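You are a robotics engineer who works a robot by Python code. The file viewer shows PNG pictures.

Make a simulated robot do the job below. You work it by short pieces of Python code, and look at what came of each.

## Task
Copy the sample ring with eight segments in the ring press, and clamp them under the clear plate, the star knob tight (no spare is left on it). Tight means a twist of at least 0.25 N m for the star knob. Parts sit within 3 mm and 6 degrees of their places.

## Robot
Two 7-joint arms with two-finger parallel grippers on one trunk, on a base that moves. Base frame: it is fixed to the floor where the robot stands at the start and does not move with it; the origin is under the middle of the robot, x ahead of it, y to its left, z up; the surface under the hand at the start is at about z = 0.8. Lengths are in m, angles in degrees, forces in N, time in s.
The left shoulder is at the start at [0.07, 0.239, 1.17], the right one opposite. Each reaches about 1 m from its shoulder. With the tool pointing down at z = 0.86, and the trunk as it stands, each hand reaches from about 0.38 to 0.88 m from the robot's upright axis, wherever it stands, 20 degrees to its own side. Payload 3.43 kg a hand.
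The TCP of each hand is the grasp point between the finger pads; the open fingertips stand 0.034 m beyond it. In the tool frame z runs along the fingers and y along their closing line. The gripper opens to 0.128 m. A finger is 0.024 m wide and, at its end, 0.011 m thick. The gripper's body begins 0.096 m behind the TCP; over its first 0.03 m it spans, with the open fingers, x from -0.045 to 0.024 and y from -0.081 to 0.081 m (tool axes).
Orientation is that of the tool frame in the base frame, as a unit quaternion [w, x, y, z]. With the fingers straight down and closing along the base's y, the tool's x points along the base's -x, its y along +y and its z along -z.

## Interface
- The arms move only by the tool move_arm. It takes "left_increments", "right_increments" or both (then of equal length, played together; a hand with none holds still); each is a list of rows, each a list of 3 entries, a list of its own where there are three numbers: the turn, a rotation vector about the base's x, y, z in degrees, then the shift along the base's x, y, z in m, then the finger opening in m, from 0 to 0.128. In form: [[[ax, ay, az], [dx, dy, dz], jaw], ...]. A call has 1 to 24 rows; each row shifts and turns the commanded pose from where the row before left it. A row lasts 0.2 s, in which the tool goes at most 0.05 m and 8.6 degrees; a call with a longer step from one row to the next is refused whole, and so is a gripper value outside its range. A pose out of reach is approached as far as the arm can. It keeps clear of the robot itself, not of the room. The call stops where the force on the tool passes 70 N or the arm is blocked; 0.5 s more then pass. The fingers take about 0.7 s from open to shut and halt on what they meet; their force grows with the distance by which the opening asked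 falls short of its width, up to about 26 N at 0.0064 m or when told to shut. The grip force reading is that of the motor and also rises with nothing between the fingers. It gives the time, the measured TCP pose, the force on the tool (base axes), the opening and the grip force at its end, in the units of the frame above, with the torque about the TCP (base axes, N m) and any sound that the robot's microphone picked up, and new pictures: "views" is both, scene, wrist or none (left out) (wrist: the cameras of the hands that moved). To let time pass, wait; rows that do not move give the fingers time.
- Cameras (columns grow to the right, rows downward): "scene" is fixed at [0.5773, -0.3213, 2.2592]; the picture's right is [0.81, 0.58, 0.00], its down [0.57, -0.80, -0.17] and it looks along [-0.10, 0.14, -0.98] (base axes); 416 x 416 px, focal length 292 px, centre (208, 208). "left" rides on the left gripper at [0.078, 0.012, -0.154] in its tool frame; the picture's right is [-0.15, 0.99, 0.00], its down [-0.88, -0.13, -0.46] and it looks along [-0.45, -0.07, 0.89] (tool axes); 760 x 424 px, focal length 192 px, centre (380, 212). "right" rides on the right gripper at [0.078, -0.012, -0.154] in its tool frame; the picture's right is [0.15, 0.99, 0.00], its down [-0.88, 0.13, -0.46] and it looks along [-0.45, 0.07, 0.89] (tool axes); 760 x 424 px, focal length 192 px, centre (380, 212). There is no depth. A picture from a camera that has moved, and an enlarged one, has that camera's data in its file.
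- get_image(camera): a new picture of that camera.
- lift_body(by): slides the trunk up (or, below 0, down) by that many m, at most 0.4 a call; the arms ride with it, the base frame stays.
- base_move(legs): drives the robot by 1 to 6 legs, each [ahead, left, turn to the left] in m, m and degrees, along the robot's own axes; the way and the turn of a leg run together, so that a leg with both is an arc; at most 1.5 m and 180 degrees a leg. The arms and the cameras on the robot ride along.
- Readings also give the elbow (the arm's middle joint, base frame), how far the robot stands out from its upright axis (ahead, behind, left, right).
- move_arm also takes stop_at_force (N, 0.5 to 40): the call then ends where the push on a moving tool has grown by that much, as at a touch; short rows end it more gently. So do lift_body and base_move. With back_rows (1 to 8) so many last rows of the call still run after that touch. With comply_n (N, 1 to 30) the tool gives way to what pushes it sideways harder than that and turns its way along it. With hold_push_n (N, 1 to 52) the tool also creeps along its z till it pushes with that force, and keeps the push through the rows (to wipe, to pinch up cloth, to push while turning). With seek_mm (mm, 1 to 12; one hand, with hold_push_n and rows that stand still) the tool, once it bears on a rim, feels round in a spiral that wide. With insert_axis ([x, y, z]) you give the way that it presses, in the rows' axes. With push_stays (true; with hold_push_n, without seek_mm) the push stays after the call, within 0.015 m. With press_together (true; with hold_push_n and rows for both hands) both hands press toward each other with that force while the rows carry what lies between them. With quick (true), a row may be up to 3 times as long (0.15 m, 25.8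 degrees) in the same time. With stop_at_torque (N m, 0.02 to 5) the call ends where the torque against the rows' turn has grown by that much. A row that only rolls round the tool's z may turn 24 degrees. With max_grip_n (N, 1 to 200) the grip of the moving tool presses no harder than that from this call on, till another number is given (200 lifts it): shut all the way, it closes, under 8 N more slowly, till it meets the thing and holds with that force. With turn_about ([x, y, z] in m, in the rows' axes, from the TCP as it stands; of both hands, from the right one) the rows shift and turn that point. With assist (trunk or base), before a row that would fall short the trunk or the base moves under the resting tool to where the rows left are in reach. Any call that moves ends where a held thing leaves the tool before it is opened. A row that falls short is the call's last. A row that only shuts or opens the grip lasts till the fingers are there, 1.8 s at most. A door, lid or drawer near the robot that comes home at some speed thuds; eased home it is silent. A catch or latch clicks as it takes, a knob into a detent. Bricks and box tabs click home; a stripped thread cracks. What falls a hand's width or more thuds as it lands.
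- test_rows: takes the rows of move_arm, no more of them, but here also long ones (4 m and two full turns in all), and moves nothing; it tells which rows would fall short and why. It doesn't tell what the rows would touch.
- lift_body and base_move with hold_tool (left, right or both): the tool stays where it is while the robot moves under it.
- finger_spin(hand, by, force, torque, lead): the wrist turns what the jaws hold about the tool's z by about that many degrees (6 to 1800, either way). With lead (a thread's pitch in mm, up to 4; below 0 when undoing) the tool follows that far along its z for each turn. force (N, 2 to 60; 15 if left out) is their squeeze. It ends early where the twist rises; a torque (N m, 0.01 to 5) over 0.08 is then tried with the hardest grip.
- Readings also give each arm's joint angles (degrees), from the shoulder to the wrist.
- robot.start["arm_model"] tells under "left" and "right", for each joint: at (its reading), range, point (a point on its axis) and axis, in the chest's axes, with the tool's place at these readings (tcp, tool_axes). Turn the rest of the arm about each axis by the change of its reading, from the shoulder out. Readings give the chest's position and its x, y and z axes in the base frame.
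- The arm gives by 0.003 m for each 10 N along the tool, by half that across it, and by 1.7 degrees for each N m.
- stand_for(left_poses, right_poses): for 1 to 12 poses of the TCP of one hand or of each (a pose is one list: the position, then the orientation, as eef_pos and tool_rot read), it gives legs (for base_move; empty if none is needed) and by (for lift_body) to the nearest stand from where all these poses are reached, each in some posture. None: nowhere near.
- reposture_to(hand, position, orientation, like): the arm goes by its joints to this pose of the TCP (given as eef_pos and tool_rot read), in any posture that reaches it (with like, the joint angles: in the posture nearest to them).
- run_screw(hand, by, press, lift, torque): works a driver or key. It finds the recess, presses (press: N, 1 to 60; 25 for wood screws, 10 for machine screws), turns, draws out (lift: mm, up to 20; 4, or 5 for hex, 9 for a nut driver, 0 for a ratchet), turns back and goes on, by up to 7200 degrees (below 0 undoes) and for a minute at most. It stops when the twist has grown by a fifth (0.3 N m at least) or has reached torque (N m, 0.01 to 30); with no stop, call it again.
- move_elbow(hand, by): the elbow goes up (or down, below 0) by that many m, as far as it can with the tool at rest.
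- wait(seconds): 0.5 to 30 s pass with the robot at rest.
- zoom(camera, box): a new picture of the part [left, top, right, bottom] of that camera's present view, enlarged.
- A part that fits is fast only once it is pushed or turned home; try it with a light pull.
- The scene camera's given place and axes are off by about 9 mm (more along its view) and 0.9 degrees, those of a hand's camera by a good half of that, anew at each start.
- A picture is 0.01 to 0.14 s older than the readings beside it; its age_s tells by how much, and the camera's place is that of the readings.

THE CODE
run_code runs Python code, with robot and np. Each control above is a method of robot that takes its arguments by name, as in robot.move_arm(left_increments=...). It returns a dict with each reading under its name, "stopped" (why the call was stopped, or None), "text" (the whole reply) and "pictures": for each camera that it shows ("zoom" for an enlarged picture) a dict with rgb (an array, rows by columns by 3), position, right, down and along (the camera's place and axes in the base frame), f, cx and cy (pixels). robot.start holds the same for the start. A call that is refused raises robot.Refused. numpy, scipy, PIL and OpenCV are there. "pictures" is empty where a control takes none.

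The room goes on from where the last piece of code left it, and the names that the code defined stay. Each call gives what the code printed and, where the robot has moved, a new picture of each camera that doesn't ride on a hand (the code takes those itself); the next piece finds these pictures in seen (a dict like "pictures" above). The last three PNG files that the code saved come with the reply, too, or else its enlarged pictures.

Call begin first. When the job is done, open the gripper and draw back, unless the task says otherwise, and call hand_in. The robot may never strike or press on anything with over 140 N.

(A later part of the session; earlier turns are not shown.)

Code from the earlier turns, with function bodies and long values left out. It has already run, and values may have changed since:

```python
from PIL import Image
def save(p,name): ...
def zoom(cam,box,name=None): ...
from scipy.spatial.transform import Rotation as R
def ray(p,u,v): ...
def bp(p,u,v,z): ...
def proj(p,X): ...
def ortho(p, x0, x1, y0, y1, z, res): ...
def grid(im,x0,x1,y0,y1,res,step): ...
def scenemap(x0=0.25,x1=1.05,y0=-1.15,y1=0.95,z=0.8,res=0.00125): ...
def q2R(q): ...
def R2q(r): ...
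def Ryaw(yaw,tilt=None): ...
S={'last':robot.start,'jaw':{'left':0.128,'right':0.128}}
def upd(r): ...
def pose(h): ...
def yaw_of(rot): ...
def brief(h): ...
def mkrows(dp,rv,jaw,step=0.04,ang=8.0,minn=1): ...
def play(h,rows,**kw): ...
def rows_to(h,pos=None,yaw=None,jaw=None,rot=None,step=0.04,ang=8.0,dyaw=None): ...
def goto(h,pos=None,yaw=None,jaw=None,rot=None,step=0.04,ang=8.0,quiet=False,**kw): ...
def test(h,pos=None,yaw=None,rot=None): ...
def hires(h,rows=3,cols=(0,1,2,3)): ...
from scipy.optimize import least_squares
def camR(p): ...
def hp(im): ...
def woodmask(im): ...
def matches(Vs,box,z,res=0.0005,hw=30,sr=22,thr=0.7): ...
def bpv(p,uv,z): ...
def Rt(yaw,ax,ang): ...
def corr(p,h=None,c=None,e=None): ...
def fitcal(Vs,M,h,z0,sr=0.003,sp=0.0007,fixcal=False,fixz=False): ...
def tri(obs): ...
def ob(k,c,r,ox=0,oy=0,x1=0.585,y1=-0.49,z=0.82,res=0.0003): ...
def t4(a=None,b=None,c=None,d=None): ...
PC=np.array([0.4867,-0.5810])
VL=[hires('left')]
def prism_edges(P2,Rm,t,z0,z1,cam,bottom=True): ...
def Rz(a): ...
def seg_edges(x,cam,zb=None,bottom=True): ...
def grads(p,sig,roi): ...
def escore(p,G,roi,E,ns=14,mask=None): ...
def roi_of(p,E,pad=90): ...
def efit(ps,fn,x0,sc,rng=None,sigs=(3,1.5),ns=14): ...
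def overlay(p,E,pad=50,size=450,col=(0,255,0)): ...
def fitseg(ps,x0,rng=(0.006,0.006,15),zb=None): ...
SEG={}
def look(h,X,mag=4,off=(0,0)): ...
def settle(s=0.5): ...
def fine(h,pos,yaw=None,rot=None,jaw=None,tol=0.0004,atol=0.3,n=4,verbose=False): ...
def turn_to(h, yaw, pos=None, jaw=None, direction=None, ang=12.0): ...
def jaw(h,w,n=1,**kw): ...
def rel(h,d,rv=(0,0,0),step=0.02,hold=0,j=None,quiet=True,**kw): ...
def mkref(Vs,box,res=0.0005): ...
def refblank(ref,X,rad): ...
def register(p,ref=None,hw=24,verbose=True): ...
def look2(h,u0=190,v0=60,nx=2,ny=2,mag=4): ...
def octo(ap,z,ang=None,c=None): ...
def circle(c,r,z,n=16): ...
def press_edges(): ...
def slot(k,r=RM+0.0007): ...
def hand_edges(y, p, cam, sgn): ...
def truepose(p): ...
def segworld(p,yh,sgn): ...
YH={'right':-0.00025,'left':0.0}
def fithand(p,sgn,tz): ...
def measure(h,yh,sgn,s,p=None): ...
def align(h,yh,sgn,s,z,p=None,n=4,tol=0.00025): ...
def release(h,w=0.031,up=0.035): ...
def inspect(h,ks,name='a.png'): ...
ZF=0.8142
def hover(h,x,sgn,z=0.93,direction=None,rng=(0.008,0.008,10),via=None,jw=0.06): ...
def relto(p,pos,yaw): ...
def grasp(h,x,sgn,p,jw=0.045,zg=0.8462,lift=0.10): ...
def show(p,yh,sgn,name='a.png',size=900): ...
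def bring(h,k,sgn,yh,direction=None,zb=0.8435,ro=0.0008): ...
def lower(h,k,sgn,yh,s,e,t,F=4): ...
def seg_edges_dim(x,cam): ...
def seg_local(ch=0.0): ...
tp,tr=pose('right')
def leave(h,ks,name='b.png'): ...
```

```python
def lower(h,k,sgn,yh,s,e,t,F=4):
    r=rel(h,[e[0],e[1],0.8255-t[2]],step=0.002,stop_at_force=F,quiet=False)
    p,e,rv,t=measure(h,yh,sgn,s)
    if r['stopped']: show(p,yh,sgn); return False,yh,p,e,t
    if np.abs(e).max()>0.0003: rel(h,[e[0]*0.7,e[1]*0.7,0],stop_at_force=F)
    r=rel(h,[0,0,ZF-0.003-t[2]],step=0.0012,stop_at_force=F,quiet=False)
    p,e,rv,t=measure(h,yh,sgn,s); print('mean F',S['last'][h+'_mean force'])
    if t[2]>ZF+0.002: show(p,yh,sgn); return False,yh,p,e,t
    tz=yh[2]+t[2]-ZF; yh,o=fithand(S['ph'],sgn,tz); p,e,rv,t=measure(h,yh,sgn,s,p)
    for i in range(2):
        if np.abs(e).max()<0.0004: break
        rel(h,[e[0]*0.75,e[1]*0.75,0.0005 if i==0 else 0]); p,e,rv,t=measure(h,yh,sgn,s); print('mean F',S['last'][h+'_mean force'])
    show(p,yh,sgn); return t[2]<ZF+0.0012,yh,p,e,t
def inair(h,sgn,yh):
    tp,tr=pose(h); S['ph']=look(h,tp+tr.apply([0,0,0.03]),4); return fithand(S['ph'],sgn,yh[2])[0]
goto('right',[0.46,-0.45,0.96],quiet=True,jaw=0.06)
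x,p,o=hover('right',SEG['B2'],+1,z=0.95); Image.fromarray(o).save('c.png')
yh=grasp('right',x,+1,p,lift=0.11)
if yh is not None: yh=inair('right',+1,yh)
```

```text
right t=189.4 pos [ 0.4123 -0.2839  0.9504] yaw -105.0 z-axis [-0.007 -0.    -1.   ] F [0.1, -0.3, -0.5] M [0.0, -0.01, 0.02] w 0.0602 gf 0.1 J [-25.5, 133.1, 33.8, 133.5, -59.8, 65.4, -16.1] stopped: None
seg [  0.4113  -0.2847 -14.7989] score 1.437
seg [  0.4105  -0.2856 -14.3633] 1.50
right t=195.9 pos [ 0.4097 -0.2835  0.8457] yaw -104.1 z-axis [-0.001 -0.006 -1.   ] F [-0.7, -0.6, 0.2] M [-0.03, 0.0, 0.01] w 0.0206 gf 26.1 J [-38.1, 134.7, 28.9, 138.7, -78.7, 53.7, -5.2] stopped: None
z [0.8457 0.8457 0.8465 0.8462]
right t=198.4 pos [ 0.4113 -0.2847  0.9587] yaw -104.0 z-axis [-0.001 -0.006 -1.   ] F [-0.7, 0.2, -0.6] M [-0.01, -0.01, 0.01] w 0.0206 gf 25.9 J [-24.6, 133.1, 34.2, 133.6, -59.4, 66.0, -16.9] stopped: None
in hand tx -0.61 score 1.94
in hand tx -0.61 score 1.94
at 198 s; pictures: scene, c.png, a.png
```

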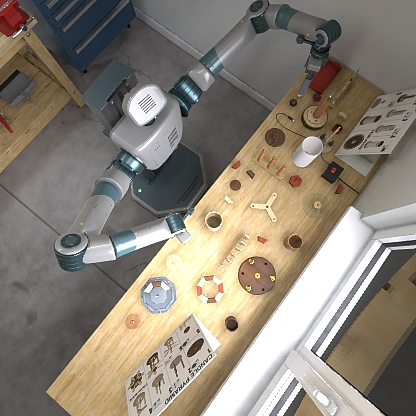

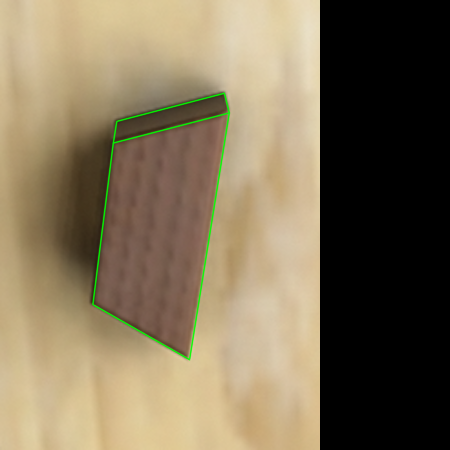

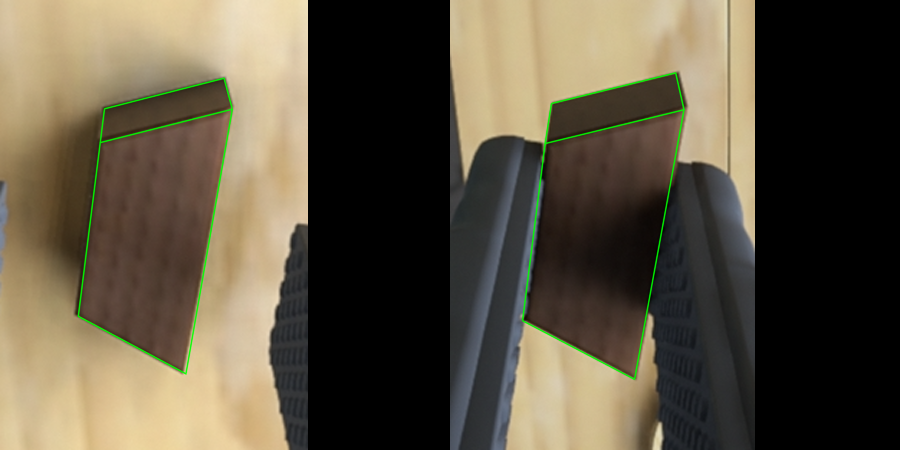

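```python
s,p,e,t=bring('right',7,+1,yh,ro=0.0006,zb=0.8425)
ok,yh,p,e,t=lower('right',7,+1,yh,s,e,t)
if ok: p,out=leave('right',[2,3,4,7])
```

```text
right t=201.3 pos [ 0.5222 -0.6174  0.9564] yaw -137.5 z-axis [-0.003  0.003 -1.   ] F [-0.4, 0.4, 0.7] M [0.01, -0.02, -0.01] w 0.0206 gf 26.3 J [-25.2, 116.4, 18.9, 86.2, -65.5, 83.4, -37.5] stopped: None
right t=202.7 pos [ 0.5189 -0.6187  0.8904] yaw -137.7 z-axis [ 0.009 -0.001 -1.   ] F [0.1, 0.0, 0.7] M [0.01, -0.02, -0.03] w 0.0206 gf 26.0 J [-29.0, 113.6, 16.8, 89.8, -69.0, 76.1, -35.5] stopped: None
reg n 192 rot [-0.   -0.09  0.01] pos [ 0.16 -0.78 -0.43] med [0.03 0.08] sd [0.09 0.1  0.06]
  bottom z 0.8439 to go mm [1.38 1.14] deg [0.11 0.17 0.38]
reg n 198 rot [ 0.07 -0.03 -0.01] pos [0.21 0.96 0.17] med [0.02 0.08] sd [0.09 0.1  0.06]
  bottom z 0.8431 to go mm [-0.91 -0.22] deg [ 0.11  0.11 -0.13]
reg n 205 rot [0.11 0.02 0.02] pos [1.11 0.19 0.27] med [0.03 0.06] sd [0.09 0.09 0.06]
  bottom z 0.8431 to go mm [0.38 0.22] deg [ 0.11  0.12 -0.13]
right t=208.0 pos [ 0.5201 -0.6194  0.8698] yaw -137.3 z-axis [ 0.003 -0.003 -1.   ] F [-0.2, 0.6, -0.3] M [0.0, 0.03, -0.01] w 0.0206 gf 25.5 J [-31.1, 113.4, 16.6, 90.2, -69.5, 74.0, -35.7] stopped: None
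reg n 182 rot [ 0.    0.1  -0.01] pos [-0.75  0.31  0.44] med [0.03 0.11] sd [0.08 0.1  0.06]
  bottom z 0.8246 to go mm [1.11 0.99] deg [ 0.1   0.12 -0.12]
right t=211.6 pos [ 0.5218 -0.6189  0.8602] yaw -137.4 z-axis [ 0.003 -0.003 -1.   ] F [0.5, -0.7, 3.3] M [-0.01, 0.01, 0.0] w 0.0206 gf 25.2 J [-32.3, 113.4, 16.5, 90.4, -69.8, 72.6, -35.4] stopped: None
reg n 155 rot [ 0.01 -0.05  0.06] pos [-0.75  0.4   0.36] med [0.03 0.08] sd [0.07 0.1  0.06]
  bottom z 0.8145 to go mm [0.08 0.06] deg [ 0.16  0.21 -0.12]
mean F [-0.19, -0.72, 4.35]
in hand tx -0.73 score 1.96
  bottom z 0.8142 to go mm [0.17 0.14] deg [ 0.16  0.21 -0.12]
reg n 218 rot [-0.02  0.06  0.08] pos [-0.03  0.9   0.75] med [0.03 0.09] sd [0.12 0.09 0.05]
slot 2 radial 1.04 tang -0.16 ang 0.42 score 1.93
slot 3 radial 0.52 tang 0.94 ang 0.25 score 1.45
slot 4 radial 1.07 tang 0.13 ang 0.22 score 1.70
slot 7 radial 1.30 tang 0.12 ang 0.13 score 1.37
at 218 s; pictures: scene, a.png, b.png
```

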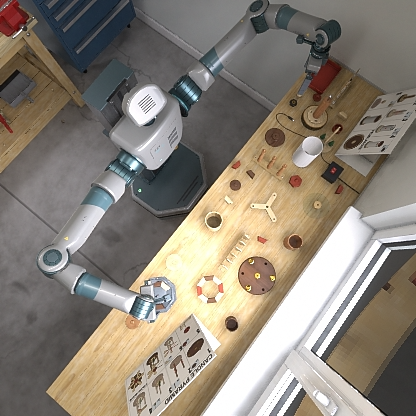

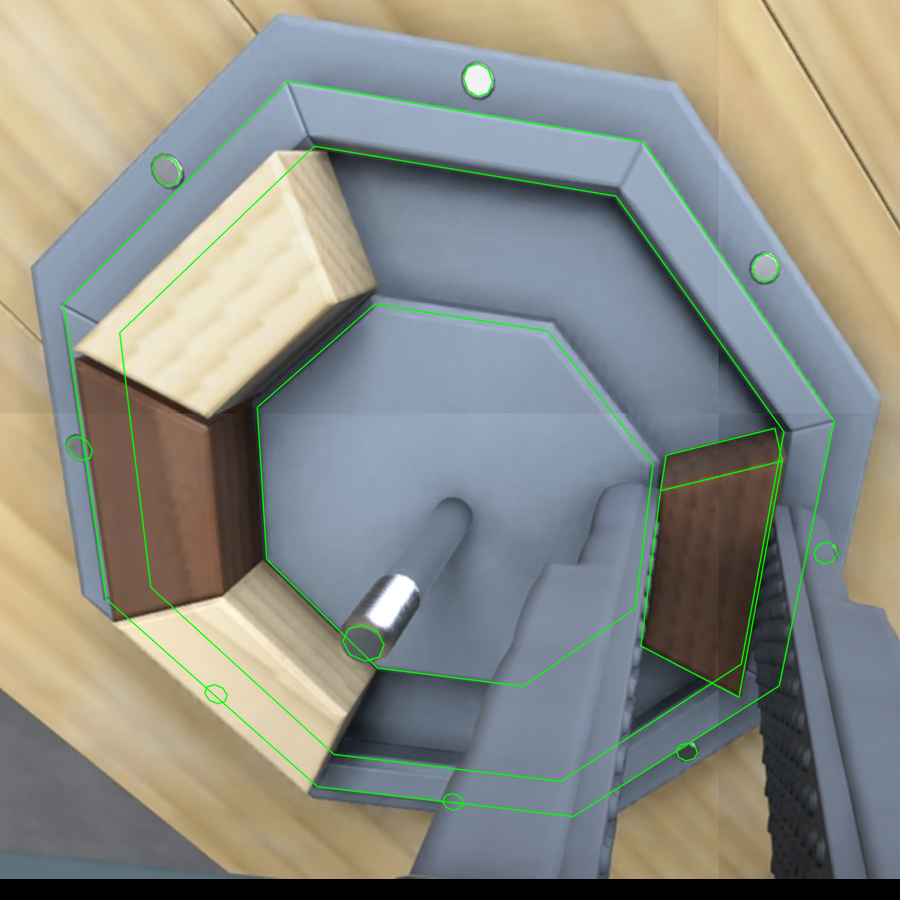

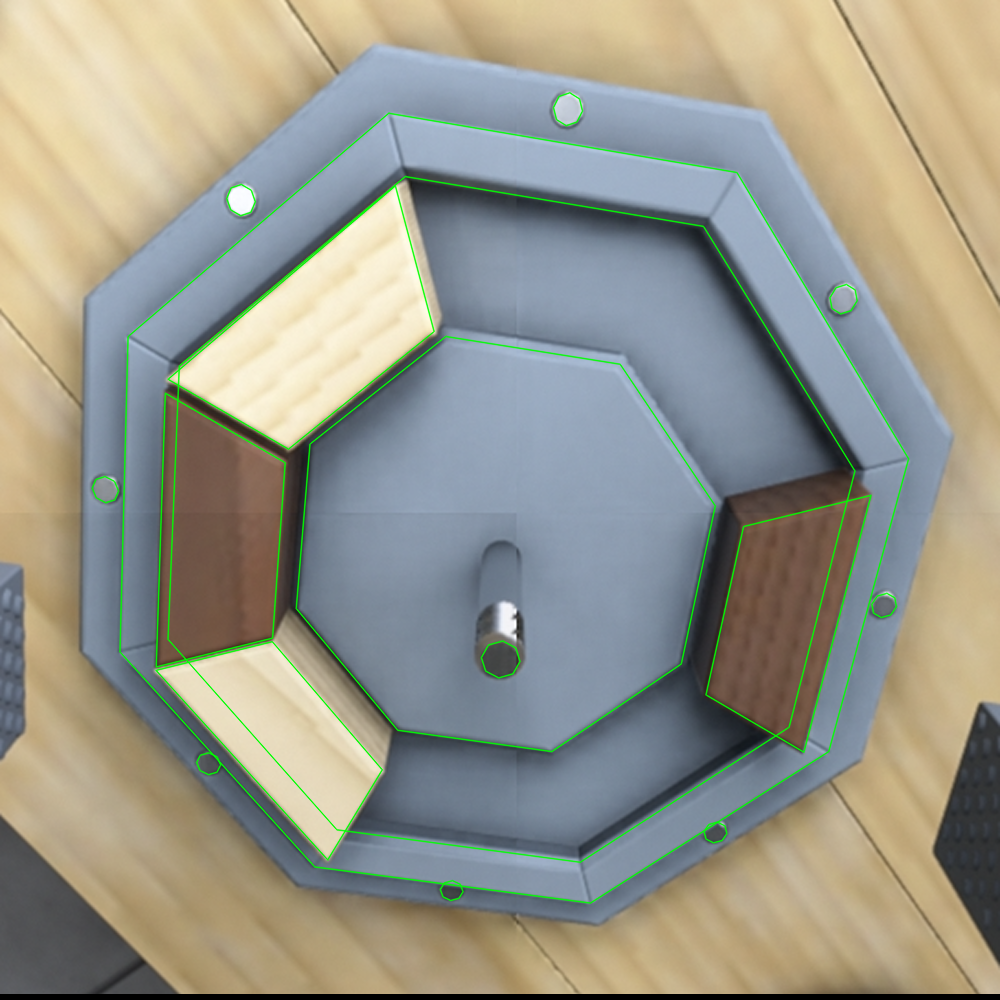

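```python
YH['right']=-0.0001
goto('right',[0.50,-0.55,1.02],quiet=True,jaw=0.06)
turn_to('right',-60,[0.62,-0.30,1.02],direction=+1)
x,p,o=hover('right',[0.742,-0.071,101],+1,z=1.0); Image.fromarray(o).save('c.png')
pp=look2('right',u0=140,v0=40,mag=3); save(pp,'b.png')
```

```text
right t=222.9 pos [ 0.6214 -0.3012  1.0238] yaw -60.0 z-axis [-0.002 -0.008 -1.   ] F [0.3, 0.4, 0.0] M [-0.02, 0.01, -0.01] w 0.0596 gf 0.0 J [-43.3, 143.3, 46.0, 90.0, -54.0, 80.8, -84.0] stopped: None
right t=224.4 pos [ 0.6631 -0.2196  1.0135] yaw -35.3 z-axis [-0.001 -0.002 -1.   ] F [-0.3, 0.9, 0.2] M [0.01, 0.04, 0.0] w 0.0596 gf 0.0 J [-65.7, 146.6, 80.6, 81.9, -70.8, 96.9, -96.6] stopped: None
seg [ 7.413000e-01 -8.170000e-02  1.018644e+02] score 1.551
at 226 s; pictures: scene, c.png, b.png
```

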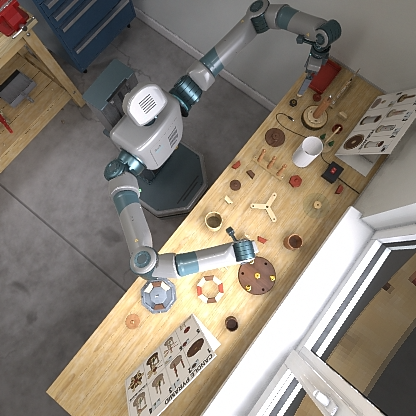

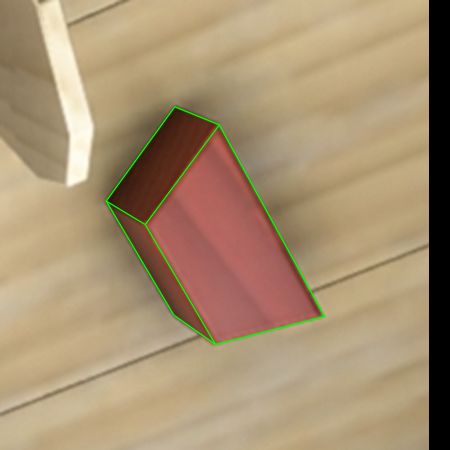

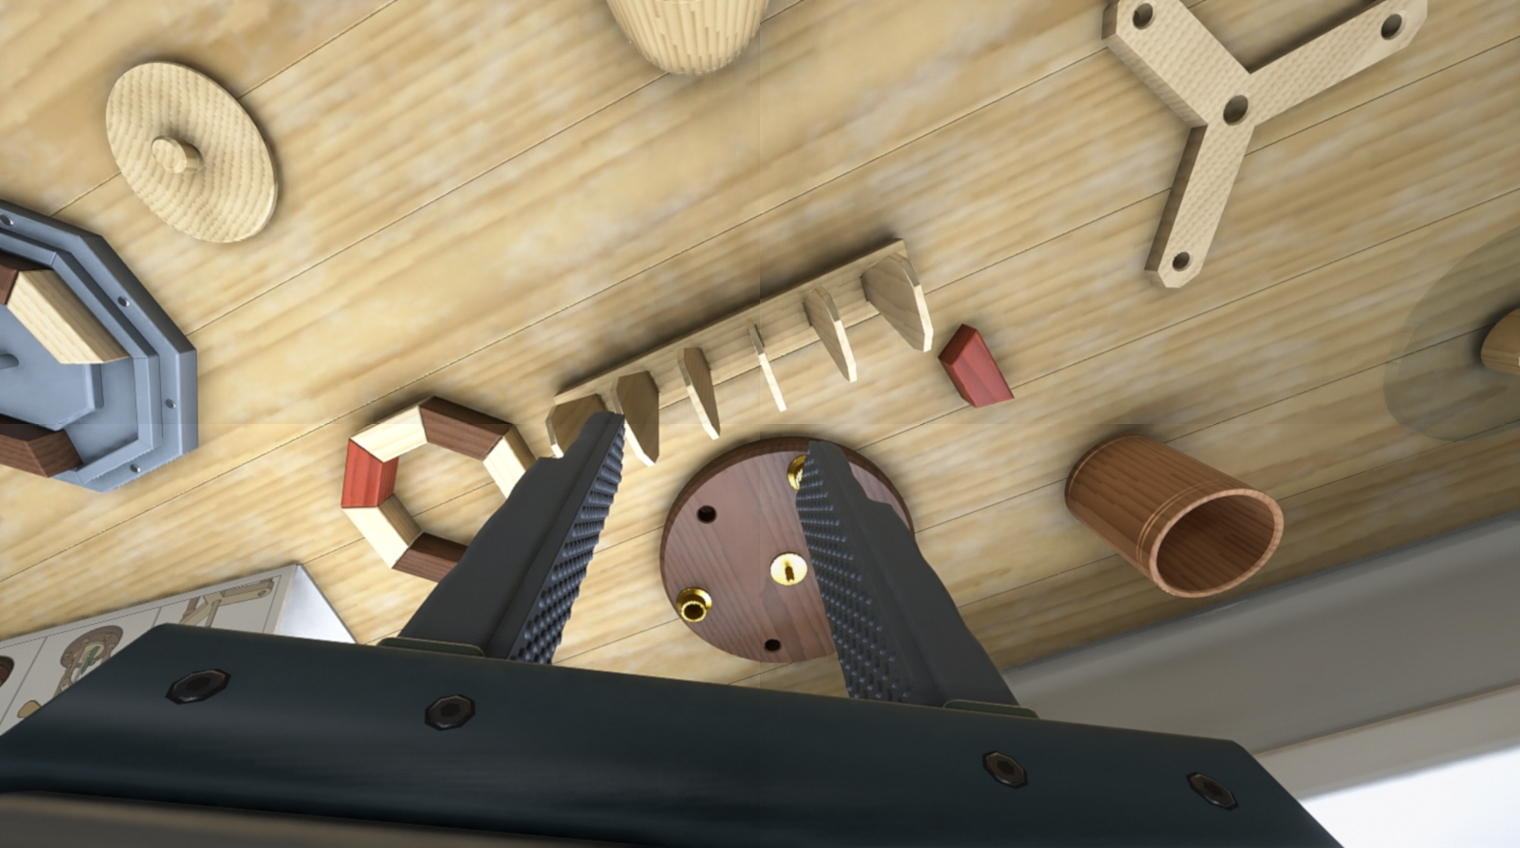

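```python
AM=robot.start['arm_model']
def fk(h,q):
    m=AM[h]; Rm=np.eye(3); t=np.zeros(3); pts=[]
    for i in range(7):
        pt=np.array(m['point'][i]); pts.append(Rm@pt+t)
        Ri=R.from_rotvec(np.array(m['axis'][i])/np.linalg.norm(m['axis'][i])*np.radians(q[i]-m['at'][i])).as_matrix()
        t=t+Rm@(pt-Ri@pt); Rm=Rm@Ri
    return Rm@np.array(m['tcp'])+t,Rm@np.array(m['tool_axes']).T,np.array(pts)
def chest():
    r=S['last']; return np.array(r['chest position']),np.array(r['chest axes']).T
for h in ('left','right'):
    cp,cR=chest(); pp_,Rm,pts=fk(h,S['last'][h+'_joint angles']); print(cp+cR@pp_,pose(h)[0],cp+cR@pts[3],S['last'][h+'_elbow'])
def ik(h,pos,rot,q0,ch=None,wmid=0.002):
    cp,cR=ch or chest(); pt=cR.T@(np.array(pos)-cp); Rt_=cR.T@rot.as_matrix(); rg=np.array(AM[h]['range']); mid=rg.mean(1); half=(rg[:,1]-rg[:,0])/2
    def f(q):
        p_,Rm,_=fk(h,q); return np.r_[(p_-pt)*10,R.from_matrix(Rm@Rt_.T).as_rotvec()*3,wmid*((q-mid)/half)**3*5]
    s=least_squares(f,np.clip(q0,rg[:,0]+1,rg[:,1]-1),bounds=(rg[:,0],rg[:,1]),x_scale=50)
    p_,Rm,pts=fk(h,s.x); return s.x,np.linalg.norm(p_-pt),(pts@cR.T+cp),np.min(np.minimum(s.x-rg[:,0],rg[:,1]-s.x))
q0=np.array([100,35,-90,90,-70,95,-96.])
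for nm,pos,yaw in [('R1',[0.741,-0.082,0.846],12),('R2',[0.42,0.165,0.846],-110),('R2',[0.42,0.165,0.846],70),('L3',[0.49,-0.01,0.846],0),('press',[0.52,-0.55,0.86],-47),('press',[0.45,-0.62,0.86],-47),('plate',[0.87,0.22,0.86],0)]:
    q,er,pts,mg=ik('right',pos,Ryaw(yaw),q0); print(nm,q.round(0),'err %.4f'%er,'margin %.0f'%mg,'elbow',pts[3].round(2))
```

```text
[0.46441705 0.58429258 1.09371744] [0.4681 0.5828 1.0927] [0.16829903 0.64269836 1.17482822] [0.1697, 0.6395, 1.1778]
[ 0.6596988  -0.21701559  1.01715583] [ 0.6639 -0.2191  1.013 ] [ 0.41260817 -0.44516932  1.20217859] [0.4138, -0.4472, 1.1998]
R1 [  97.   14. -100.   62.  -80.   86. -145.] err 0.0000 margin 27 elbow [ 0.49 -0.31  1.1 ]
R2 [104.  -6. -99. 103. -78.  77.  36.] err 0.0000 margin 17 elbow [ 0.48 -0.16  1.15]
R2 [ 102.   -5.  -97.  103.  -80.   80. -143.] err 0.0000 margin 18 elbow [ 0.48 -0.16  1.14]
L3 [ 104.   19. -102.  114.  -81.   78.  -87.] err 0.0000 margin 30 elbow [ 0.47 -0.34  1.15]
press [  98.   77.  -93.   99.  -87.   94. -111.] err 0.0000 margin 21 elbow [ 0.2  -0.65  1.07]
press [  78.   88.  -71.  101.  -89.   97. -120.] err 0.0000 margin 18 elbow [ 0.12 -0.66  1.05]
plate [  93.  -23.  -90.   14.  -89.   78. -143.] err 0.0969 margin 0 elbow [ 0.45 -0.04  1.07]
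at 226 s; pictures: none, as the robot has not moved
```

```python
goto('right',[0.58,-0.40,1.05],-60)
goto('right',[0.47,-0.62,1.06],-80)
r=upd(robot.lift_body(by=0.06,hold_tool='both')); brief('right'); brief('left')
q,er,pts,mg=ik('right',[0.47,-0.62,1.06],Ryaw(-80),np.array([100,80,-95,100,-87,100,-80.])); print(q.round(0),er,mg,pts[3].round(2))
try:
    r=upd(robot.reposture_to(hand='right',position=[0.47,-0.62,1.06],orientation=R2q(Ryaw(-80)),like=[float(a) for a in q])); print(r['text'])
except robot.Refused as ex: print('refused',ex)
```

```text
right t=227.4 pos [ 0.5778 -0.403   1.0503] yaw -60.3 z-axis [ 0.004  0.007 -1.   ] F [0.5, 0.0, -0.2] M [0.0, 0.02, -0.02] w 0.0596 gf 0.0 J [-44.9, 126.9, 59.3, 92.4, -64.2, 95.9, -86.3] stopped: None
right t=230.1 pos [ 0.469  -0.6177  1.0628] yaw -79.6 z-axis [-0.011 -0.004 -1.   ] F [-0.3, -0.5, 0.9] M [-0.03, 0.0, 0.02] w 0.0596 gf 0.1 J [-18.4, 109.9, 35.0, 86.9, -71.4, 106.2, -91.8] stopped: None
right t=231.7 pos [ 0.4701 -0.6174  1.0617] yaw -79.6 z-axis [-0.011 -0.004 -1.   ] F [0.0, 0.5, -0.1] M [0.01, -0.01, -0.02] w 0.0596 gf 0.1 J [-19.6, 105.7, 32.1, 92.1, -74.6, 101.4, -89.9] stopped: None
left t=231.7 pos [0.4687 0.581  1.0917] yaw 19.9 z-axis [ 0.002 -0.002 -1.   ] F [-0.5, -0.3, -0.4] M [0.01, 0.0, 0.02] w 0.1277 gf 0.0 J [143.7, 76.4, -121.0, 95.7, -76.2, 110.1, -141.7] stopped: None
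[122.  80. -99.  91. -84. 112. -88.] 3.233709461125302e-06 2.5004322918783117 [ 0.16 -0.65  1.16]
time: 238.7
left_eef_pos: [0.469, 0.5815, 1.0922]
left_tool_rot: [0.001, -0.173, 0.985, -0.001]
left_ft_force: [0.2, 0.1, 0.2]
left_moment: [-0.03, -0.02, 0.0]
left_grip_width: 0.1277
left_grip_force: 0.0
left_joint angles: [143.5, 76.6, -120.9, 95.9, -76.3, 110.0, -141.7]
left_elbow: [0.1564, 0.6504, 1.2066]
right_eef_pos: [0.47, -0.6204, 1.0604]
right_tool_rot: [-0.002, 0.643, 0.766, 0.001]
right_ft_force: [-0.2, 0.5, -0.5]
right_moment: [-0.02, -0.02, 0.02]
right_grip_width: 0.0596
right_grip_force: 0.0
right_joint angles: [116.3, 80.8, -91.9, 92.1, -84.3, 113.7, -87.3]
right_elbow: [0.1626, -0.6579, 1.1565]
trunk travel left (down, up): [-0.591, 0.349]
robot x, y, heading: [-0.0023, 0.0021, -0.1]
stands out: [0.539, 0.299, 0.72, 0.719]
chest position: [0.0022, 0.0007, 1.1145]
chest axes: [[1.0, 0.0003, -0.0026], [-0.0003, 1.0, 0.0001], [0.0026, -0.0001, 1.0]]
stops so far: 1, the hardest at 71 N
at 239 s; pictures: scene
```

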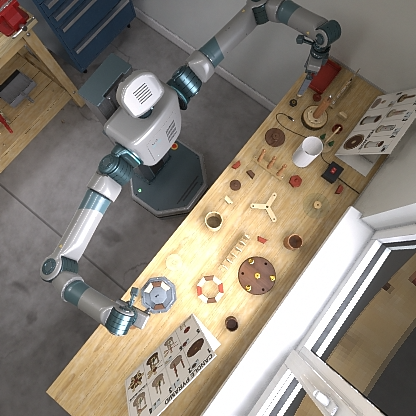

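```python
SEG['R1']=x.copy()
test('right',[0.741,-0.082,1.0],12)
turn_to('right',-40,[0.62,-0.33,1.02],direction=+1)
x,p,o=hover('right',SEG['R1'],+1,z=0.99); Image.fromarray(o).save('c.png')
pp2=look2('right',u0=140,v0=40,mag=3); save(pp2,'b.png'); print(S['last']['right_elbow'])
```

```text
every row is in reach
right t=241.8 pos [ 0.6203 -0.3304  1.0203] yaw -40.2 z-axis [-0.001  0.004 -1.   ] F [-0.6, -0.7, 0.1] M [0.01, -0.02, -0.03] w 0.0596 gf 0.0 J [108.4, 49.4, -95.4, 93.8, -77.3, 97.6, -95.2] stopped: None
right t=244.0 pos [ 0.7412 -0.0819  0.9881] yaw 11.9 z-axis [-0.002 -0.    -1.   ] F [0.3, 0.3, -0.3] M [-0.01, 0.03, 0.02] w 0.0596 gf 0.1 J [101.4, 13.6, -93.2, 60.5, -80.1, 94.9, -144.9] stopped: None
seg [ 7.418000e-01 -8.410000e-02  1.008635e+02] score 1.202
[0.4887, -0.307, 1.1949]
at 246 s; pictures: scene, c.png, b.png
```

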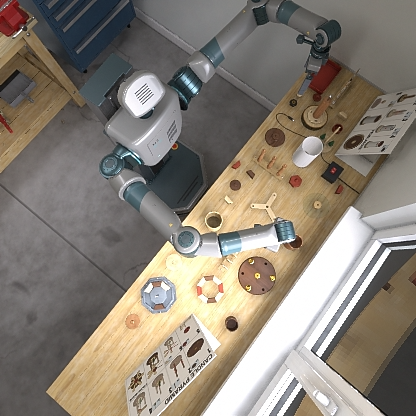

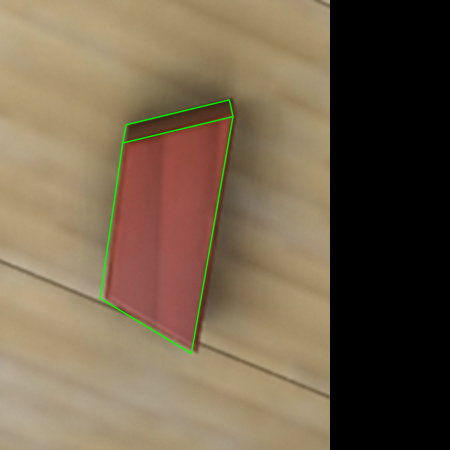

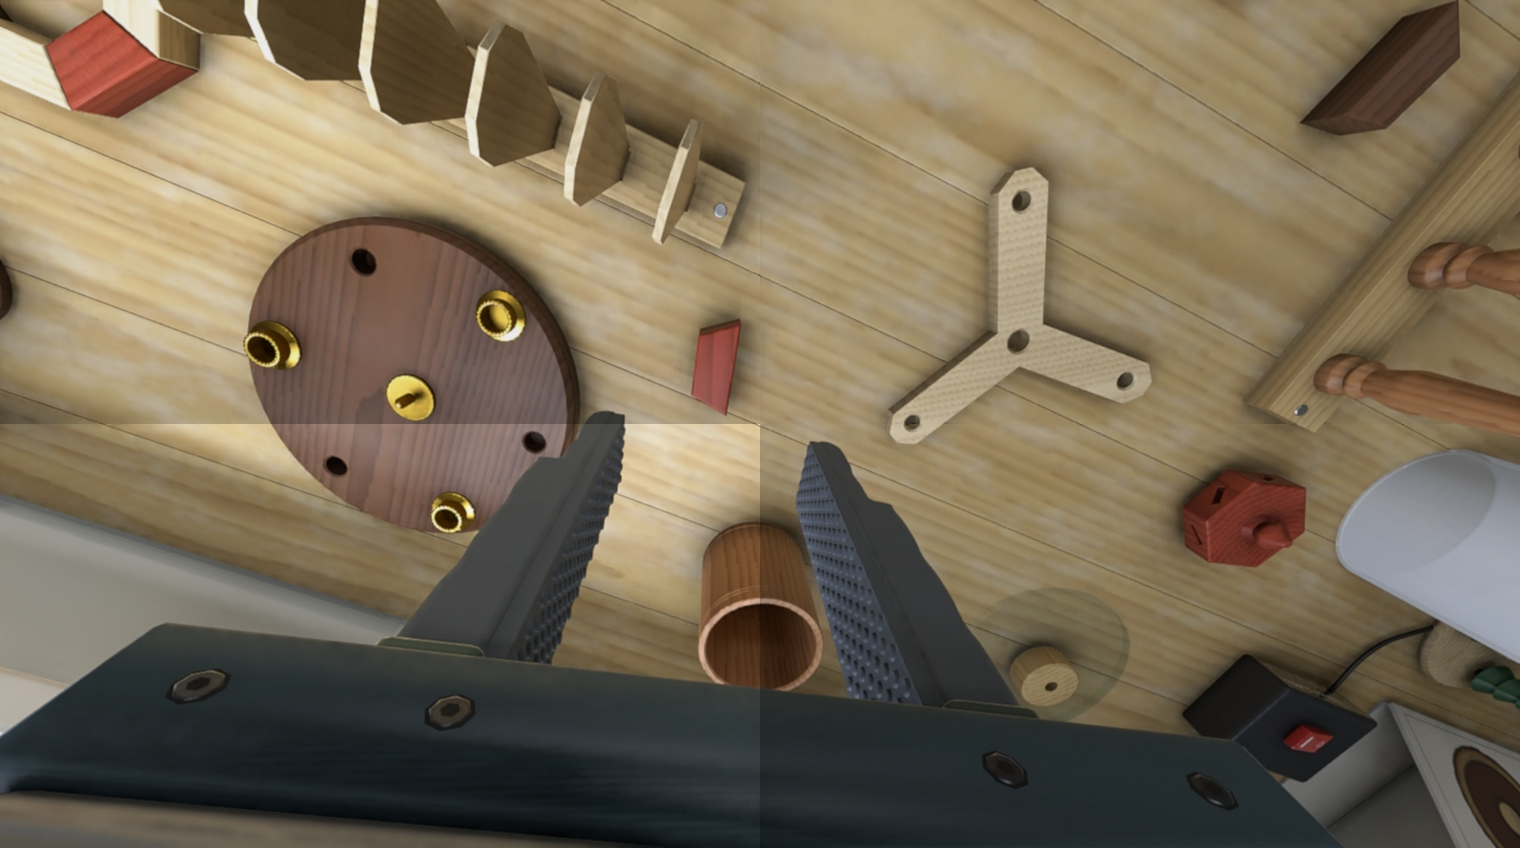

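```python
c1,c2=corr(pp),corr(pp2)
bl=tri([(c1,927,349),(c2,658,243)]); print('blade top far corner',bl)
cup=tri([(c1,1217,541),(c2,761,648)]); print('cup rim centre',cup)
if bl[0][2]<0.925 and cup[0][2]<0.93:
    yh=grasp('right',x,+1,p,lift=0.15)
    if yh is not None: yh=inair('right',+1,yh)
```

```text
blade top far corner (array([ 0.68809419, -0.12425843,  0.89917742]), [[-0.7, 1.8], [1.9, -1.2]])
cup rim centre (array([ 0.85514104, -0.0133608 ,  0.89667194]), [[-0.7, 2.7], [2.1, -1.7]])
seg [ 7.39800e-01 -8.24000e-02  9.98152e+01] 1.34
right t=251.3 pos [ 0.7397 -0.0818  0.8456] yaw 10.1 z-axis [ 0.002 -0.002 -1.   ] F [0.7, 0.6, 0.3] M [0.01, -0.01, 0.01] w 0.0207 gf 26.3 J [91.0, 14.9, -96.5, 64.5, -86.6, 84.6, -140.7] stopped: None
z [0.8456 0.8456 0.8458 0.8462]
right t=254.2 pos [ 0.7374 -0.0821  0.9953] yaw 10.1 z-axis [ 0.002 -0.002 -1.   ] F [0.3, 1.1, -0.1] M [-0.01, -0.01, -0.02] w 0.0207 gf 25.6 J [101.5, 14.2, -91.9, 61.8, -80.8, 95.8, -142.2] stopped: None
in hand tx -0.32 score 1.31
in hand tx -0.31 score 1.32
at 254 s; pictures: scene, a.png
```

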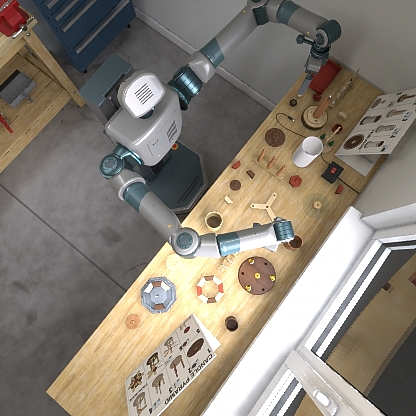

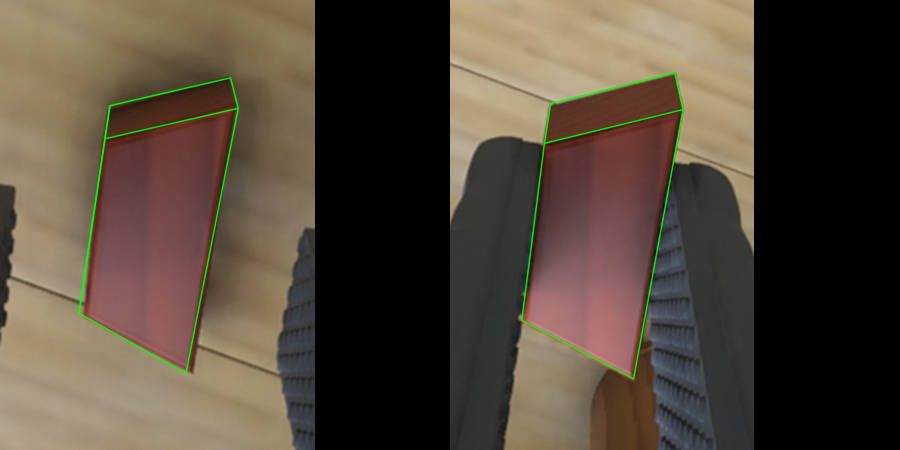

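```python
turn_to('right',-47.5,[0.54,-0.48,0.99])
goto('right',[0.524,-0.546,0.96],quiet=True)
s,p,e,t=bring('right',1,+1,yh,ro=0.0006,zb=0.8425); print(S['last']['right_elbow'])
ok,yh,p,e,t=lower('right',1,+1,yh,s,e,t)
if ok: p,out=leave('right',[1,2,3,4,7])
```

```text
right t=257.2 pos [ 0.5409 -0.4793  0.9912] yaw -47.4 z-axis [ 0.005 -0.002 -1.   ] F [-0.1, 0.7, -0.9] M [0.0, 0.04, -0.03] w 0.0206 gf 25.6 J [108.7, 69.9, -95.5, 101.8, -81.6, 100.1, -100.2] stopped: None
right t=259.4 pos [ 0.5241 -0.5465  0.9609] yaw -47.4 z-axis [ 0.002 -0.005 -1.   ] F [0.4, -0.1, -0.7] M [-0.04, -0.01, 0.0] w 0.0206 gf 26.4 J [105.6, 75.9, -95.4, 98.7, -85.1, 98.9, -109.6] stopped: None
right t=261.2 pos [ 0.5244 -0.5458  0.8883] yaw -47.3 z-axis [ 0.001  0.008 -1.   ] F [-0.3, -0.3, 0.5] M [-0.01, -0.01, -0.02] w 0.0206 gf 25.9 J [98.4, 76.9, -98.3, 99.8, -87.9, 89.2, -109.9] stopped: None
reg n 189 rot [-0.1   0.08 -0.02] pos [-0.51  0.42  0.81] med [0.02 0.08] sd [0.05 0.11 0.06]
  bottom z 0.8429 to go mm [-0.89 -0.26] deg [-0.38  0.05 -0.1 ]
reg n 185 rot [-0.02  0.07 -0.01] pos [-0.81 -0.72  0.08] med [0.02 0.07] sd [0.04 0.1  0.06]
  bottom z 0.8429 to go mm [-0.4  -0.38] deg [ 0.32 -0.12 -0.11]
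reg n 205 rot [-0.08  0.07  0.01] pos [-0.99  1.01 -0.68] med [0.02 0.07] sd [0.04 0.1  0.06]
  bottom z 0.8430 to go mm [-0.53  0.14] deg [0.04 0.22 0.4 ]
[0.1967, -0.6493, 1.1281]
right t=265.8 pos [ 0.5239 -0.5455  0.8719] yaw -48.1 z-axis [ 0.004 -0.002 -1.   ] F [0.4, 1.4, 0.9] M [0.02, 0.02, -0.03] w 0.0206 gf 26.2 J [96.7, 76.8, -98.7, 100.2, -89.1, 87.2, -108.8] stopped: None
reg n 170 rot [-0.07  0.06  0.  ] pos [0.75 0.5  2.15] med [0.02 0.08] sd [0.05 0.11 0.06]
  bottom z 0.8266 to go mm [-1.38 -0.62] deg [0.03 0.22 0.38]
STOPPED stopped in row 13 (right hand): the force on the tool changed by as much as was asked; the commanded pose now lies on the row's line, as far along as the tool got
right t=270.0 pos [ 0.5237 -0.5451  0.86  ] yaw -48.1 z-axis [ 0.004 -0.002 -1.   ] F [0.2, -0.8, 0.0] M [-0.06, 0.0, 0.02] w 0.0206 gf 25.7 J [95.4, 77.1, -98.8, 100.6, -89.7, 85.9, -108.6] stopped: stopped in row 13 (right hand): the force on the tool changed by as much as was asked; the commanded pose now lies on the row's line, as far along as the tool got
reg n 149 rot [-0.08 -0.03 -0.  ] pos [-0.06  0.07  0.62] med [0.02 0.07] sd [0.05 0.11 0.06]
  bottom z 0.8152 to go mm [ 1.31 -0.79] deg [0.06 0.24 0.4 ]
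mean F [-0.26, 0.06, -0.04]
in hand tx -0.65 score 1.32
  bottom z 0.8142 to go mm [ 1.08 -0.54] deg [0.06 0.24 0.4 ]
reg n 143 rot [ 0.   -0.06 -0.06] pos [0.23 0.35 0.48] med [0.02 0.09] sd [0.05 0.11 0.06]
  bottom z 0.8144 to go mm [ 0.16 -0.22] deg [0.04 0.23 0.39]
mean F [-0.26, 0.09, -0.32]
reg n 282 rot [ 0.03  0.08 -0.03] pos [-0.38  0.31  0.03] med [0.01 0.09] sd [0.09 0.11 0.06]
slot 1 radial 1.10 tang 1.28 ang 0.17 score 1.63
slot 2 radial 1.06 tang -0.17 ang 0.12 score 2.19
slot 3 radial -0.62 tang 0.96 ang -0.40 score 1.59
slot 4 radial 0.69 tang 0.09 ang 0.46 score 2.20
slot 7 radial 1.63 tang 0.78 ang 0.31 score 1.51
at 277 s; pictures: scene, a.png, b.png
```

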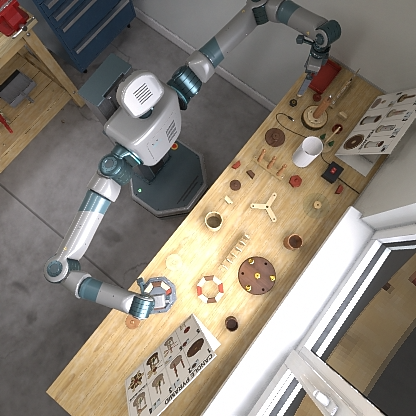

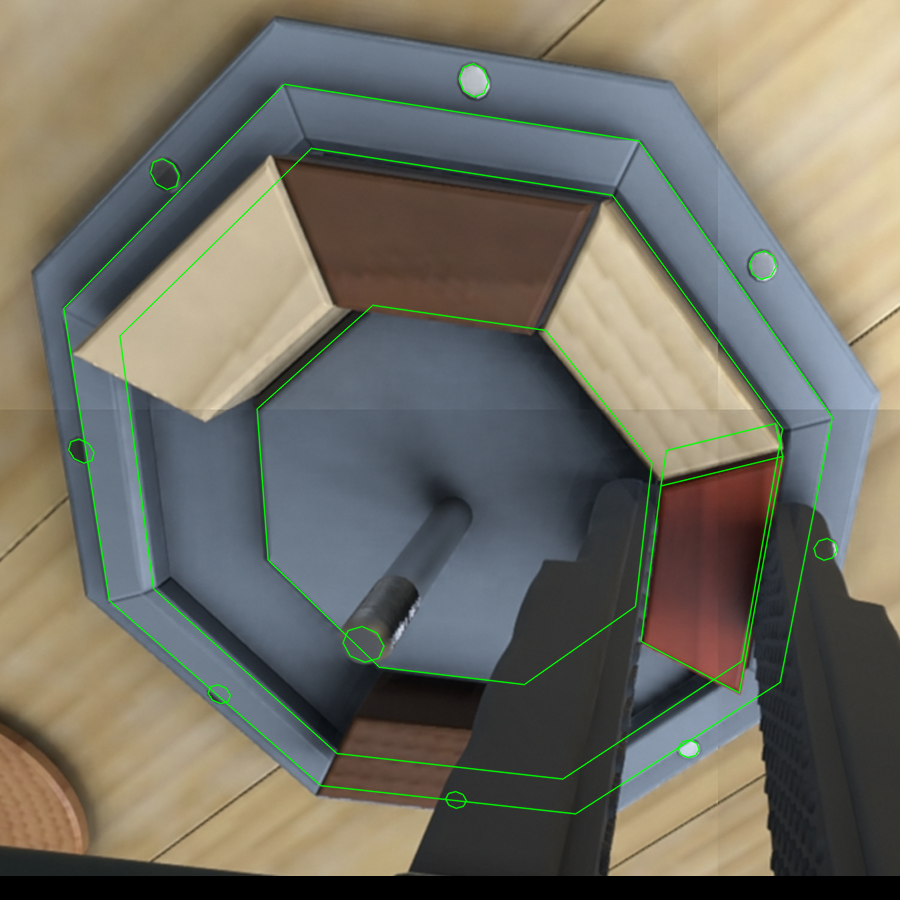

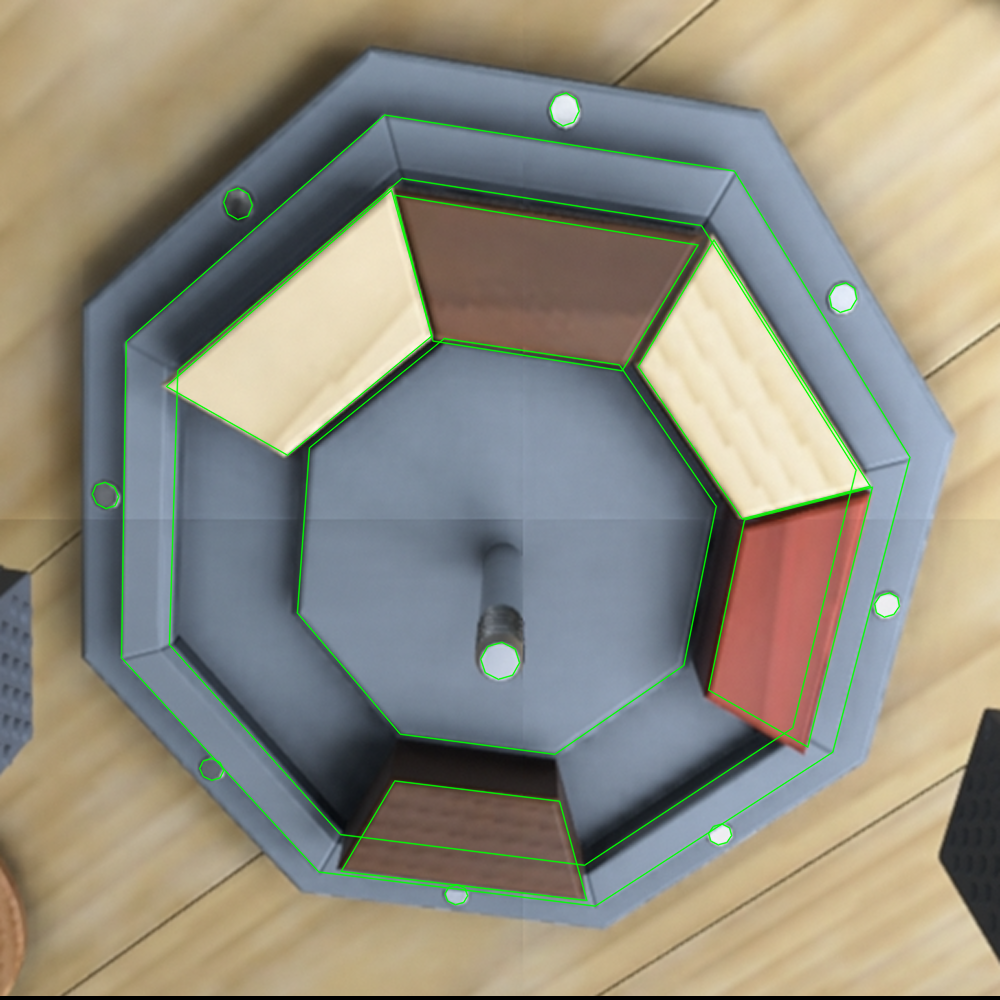

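```python
print('post tip',tri([(VL[0],500+1278,872),(VL[1],500+146,748)]))
goto('right',[0.50,-0.50,1.01],quiet=True,jaw=0.06)
test('right',[0.43,0.165,1.01],-101)
turn_to('right',-80,[0.50,-0.15,1.02])
x,p,o=hover('right',[0.418,0.163,169],-1,z=1.0,rng=(0.01,0.01,10)); Image.fromarray(o).save('c.png')
pp2=look2('right',u0=140,v0=20,mag=3); save(pp2,'b.png'); print(S['last']['right_elbow'])
```

```text
post tip (array([0.56206792, 0.24667005, 0.95894115]), [[-0.1, -0.8], [-0.3, 0.8]])
every row is in reach
right t=281.0 pos [ 0.501  -0.1496  1.0196] yaw -79.7 z-axis [ 0.006 -0.002 -1.   ] F [0.1, 0.0, -0.2] M [-0.03, 0.02, -0.01] w 0.0601 gf 0.1 J [108.1, 37.9, -88.7, 117.5, -72.2, 94.3, -19.9] stopped: None
right t=283.4 pos [0.4194 0.1579 1.0008] yaw -101.3 z-axis [ 0.001 -0.002 -1.   ] F [-0.1, -0.4, -0.2] M [-0.01, -0.01, 0.01] w 0.0601 gf 0.0 J [110.2, -3.9, -90.1, 101.5, -70.7, 84.7, 25.7] stopped: None
seg [4.239000e-01 1.611000e-01 1.656792e+02] score 1.385
[0.4657, -0.1669, 1.2578]
at 285 s; pictures: scene, c.png, b.png
```

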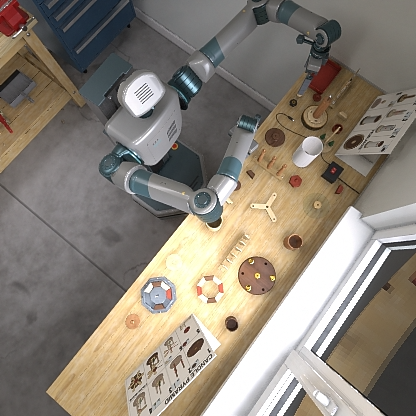

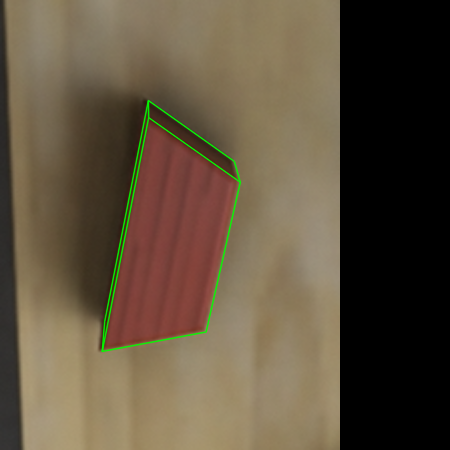

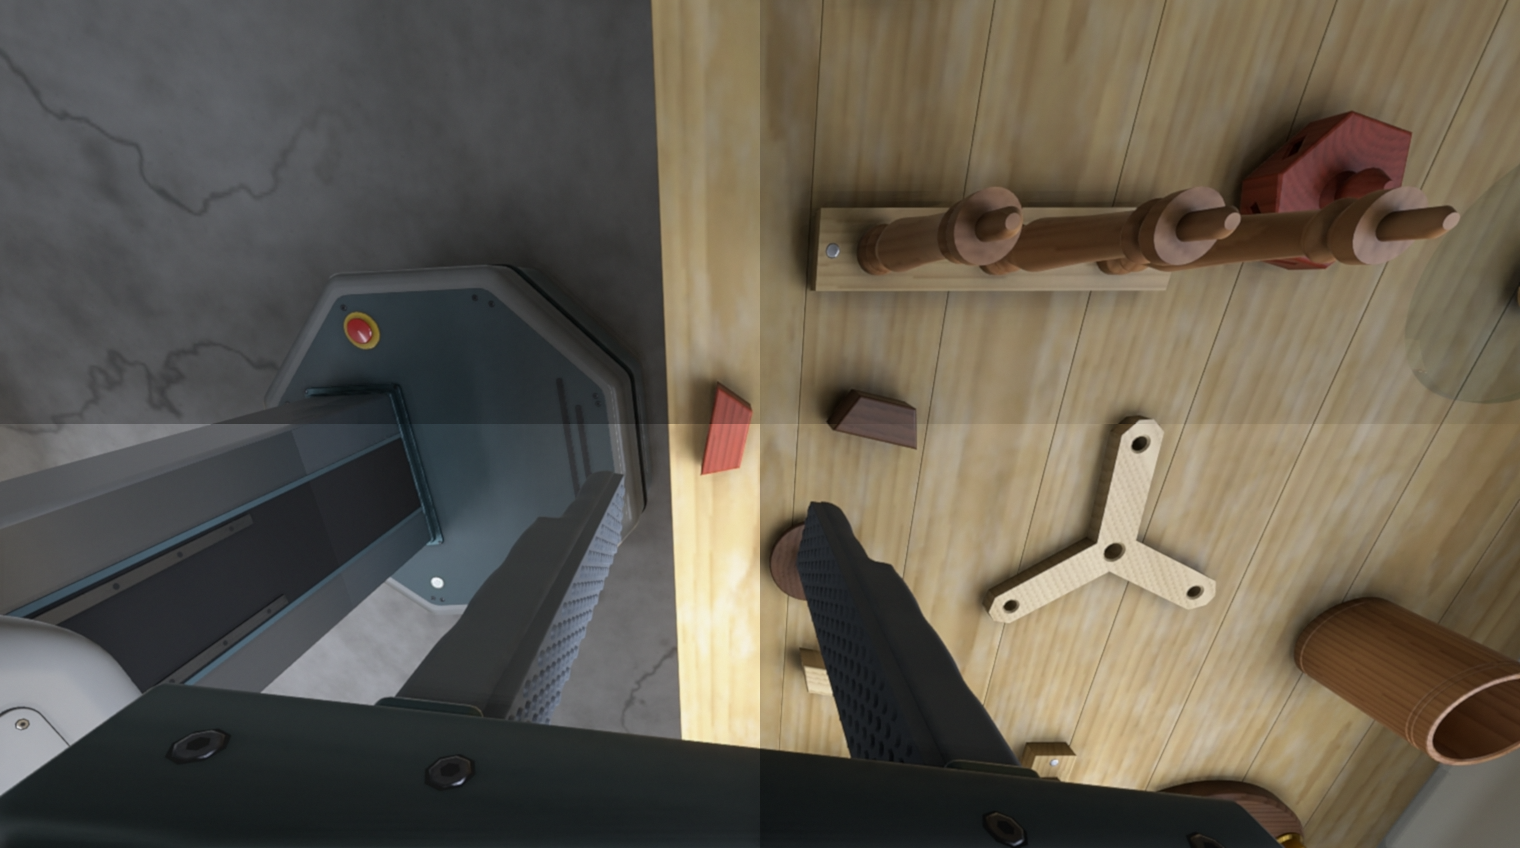

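```python
yh=grasp('right',x,-1,p,lift=0.16)
if yh is not None:
    yh=inair('right',-1,yh)
    turn_to('right',-80,[0.46,-0.15,1.0])
    turn_to('right',-47.5,[0.46,-0.55,0.98])
    goto('right',[0.449,-0.615,0.96],quiet=True)
    Image.open('a.png').save('c.png')
    s,p,e,t=bring('right',5,-1,yh,ro=0.0006,zb=0.8425); print(S['last']['right_elbow'])
```

```text
seg [4.245000e-01 1.616000e-01 1.657625e+02] 1.34
right t=290.7 pos [0.4234 0.161  0.8474] yaw -104.4 z-axis [-0.002  0.006 -1.   ] F [-0.3, -0.3, 1.3] M [-0.05, 0.02, -0.02] w 0.0205 gf 25.6 J [99.3, -6.0, -102.8, 103.6, -84.3, 74.2, 32.3] stopped: None
z [0.8474 0.8474 0.8467 0.8462]
right t=293.7 pos [0.4238 0.1626 1.0091] yaw -104.4 z-axis [-0.002  0.006 -1.   ] F [0.1, 0.1, -0.1] M [0.01, -0.04, -0.02] w 0.0203 gf 26.0 J [111.6, -3.8, -90.3, 100.2, -69.4, 84.2, 27.5] stopped: None
in hand tx -0.79 score 1.62
in hand tx -0.79 score 1.62
right t=296.5 pos [ 0.4594 -0.1484  0.9983] yaw -80.0 z-axis [-0.003 -0.    -1.   ] F [-0.1, 0.0, -0.6] M [0.0, -0.02, 0.01] w 0.0203 gf 25.9 J [107.3, 39.2, -88.8, 125.5, -72.1, 92.0, -13.2] stopped: None
right t=300.1 pos [ 0.459  -0.5524  0.9818] yaw -47.3 z-axis [-0.003 -0.003 -1.   ] F [0.4, -0.7, -0.3] M [0.01, -0.04, 0.02] w 0.0203 gf 26.1 J [98.9, 83.4, -82.9, 107.6, -84.1, 105.0, -107.7] stopped: None
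right t=301.7 pos [ 0.4491 -0.6163  0.9604] yaw -47.6 z-axis [-0.005  0.002 -1.   ] F [-0.5, -0.7, 0.5] M [0.0, 0.0, 0.0] w 0.0203 gf 26.1 J [95.9, 87.3, -83.0, 101.1, -87.2, 102.8, -118.1] stopped: None
right t=303.0 pos [ 0.4494 -0.6183  0.8894] yaw -47.8 z-axis [-0.     0.004 -1.   ] F [-0.5, 0.3, -1.0] M [0.01, -0.02, 0.03] w 0.0203 gf 26.4 J [88.8, 88.7, -86.6, 102.3, -89.4, 91.9, -118.6] stopped: None
reg n 190 rot [-0.03 -0.09  0.01] pos [ 0.37 -0.39  0.48] med [0.02 0.08] sd [0.04 0.1  0.07]
  bottom z 0.8428 to go mm [-1.36  3.28] deg [-0.19 -0.06  0.32]
reg n 184 rot [-0.01  0.02  0.03] pos [-0.12 -0.1   0.47] med [0.02 0.09] sd [0.05 0.11 0.08]
  bottom z 0.8429 to go mm [-0.88  0.22] deg [ 0.21  0.18 -0.16]
reg n 187 rot [-0.06 -0.03 -0.01] pos [-0.23  0.04 -0.48] med [0.02 0.08] sd [0.04 0.11 0.08]
  bottom z 0.8420 to go mm [ 0.61 -0.91] deg [ 0.21  0.18 -0.17]
[0.1061, -0.6647, 1.1164]
at 306 s; pictures: scene, c.png, a.png
```

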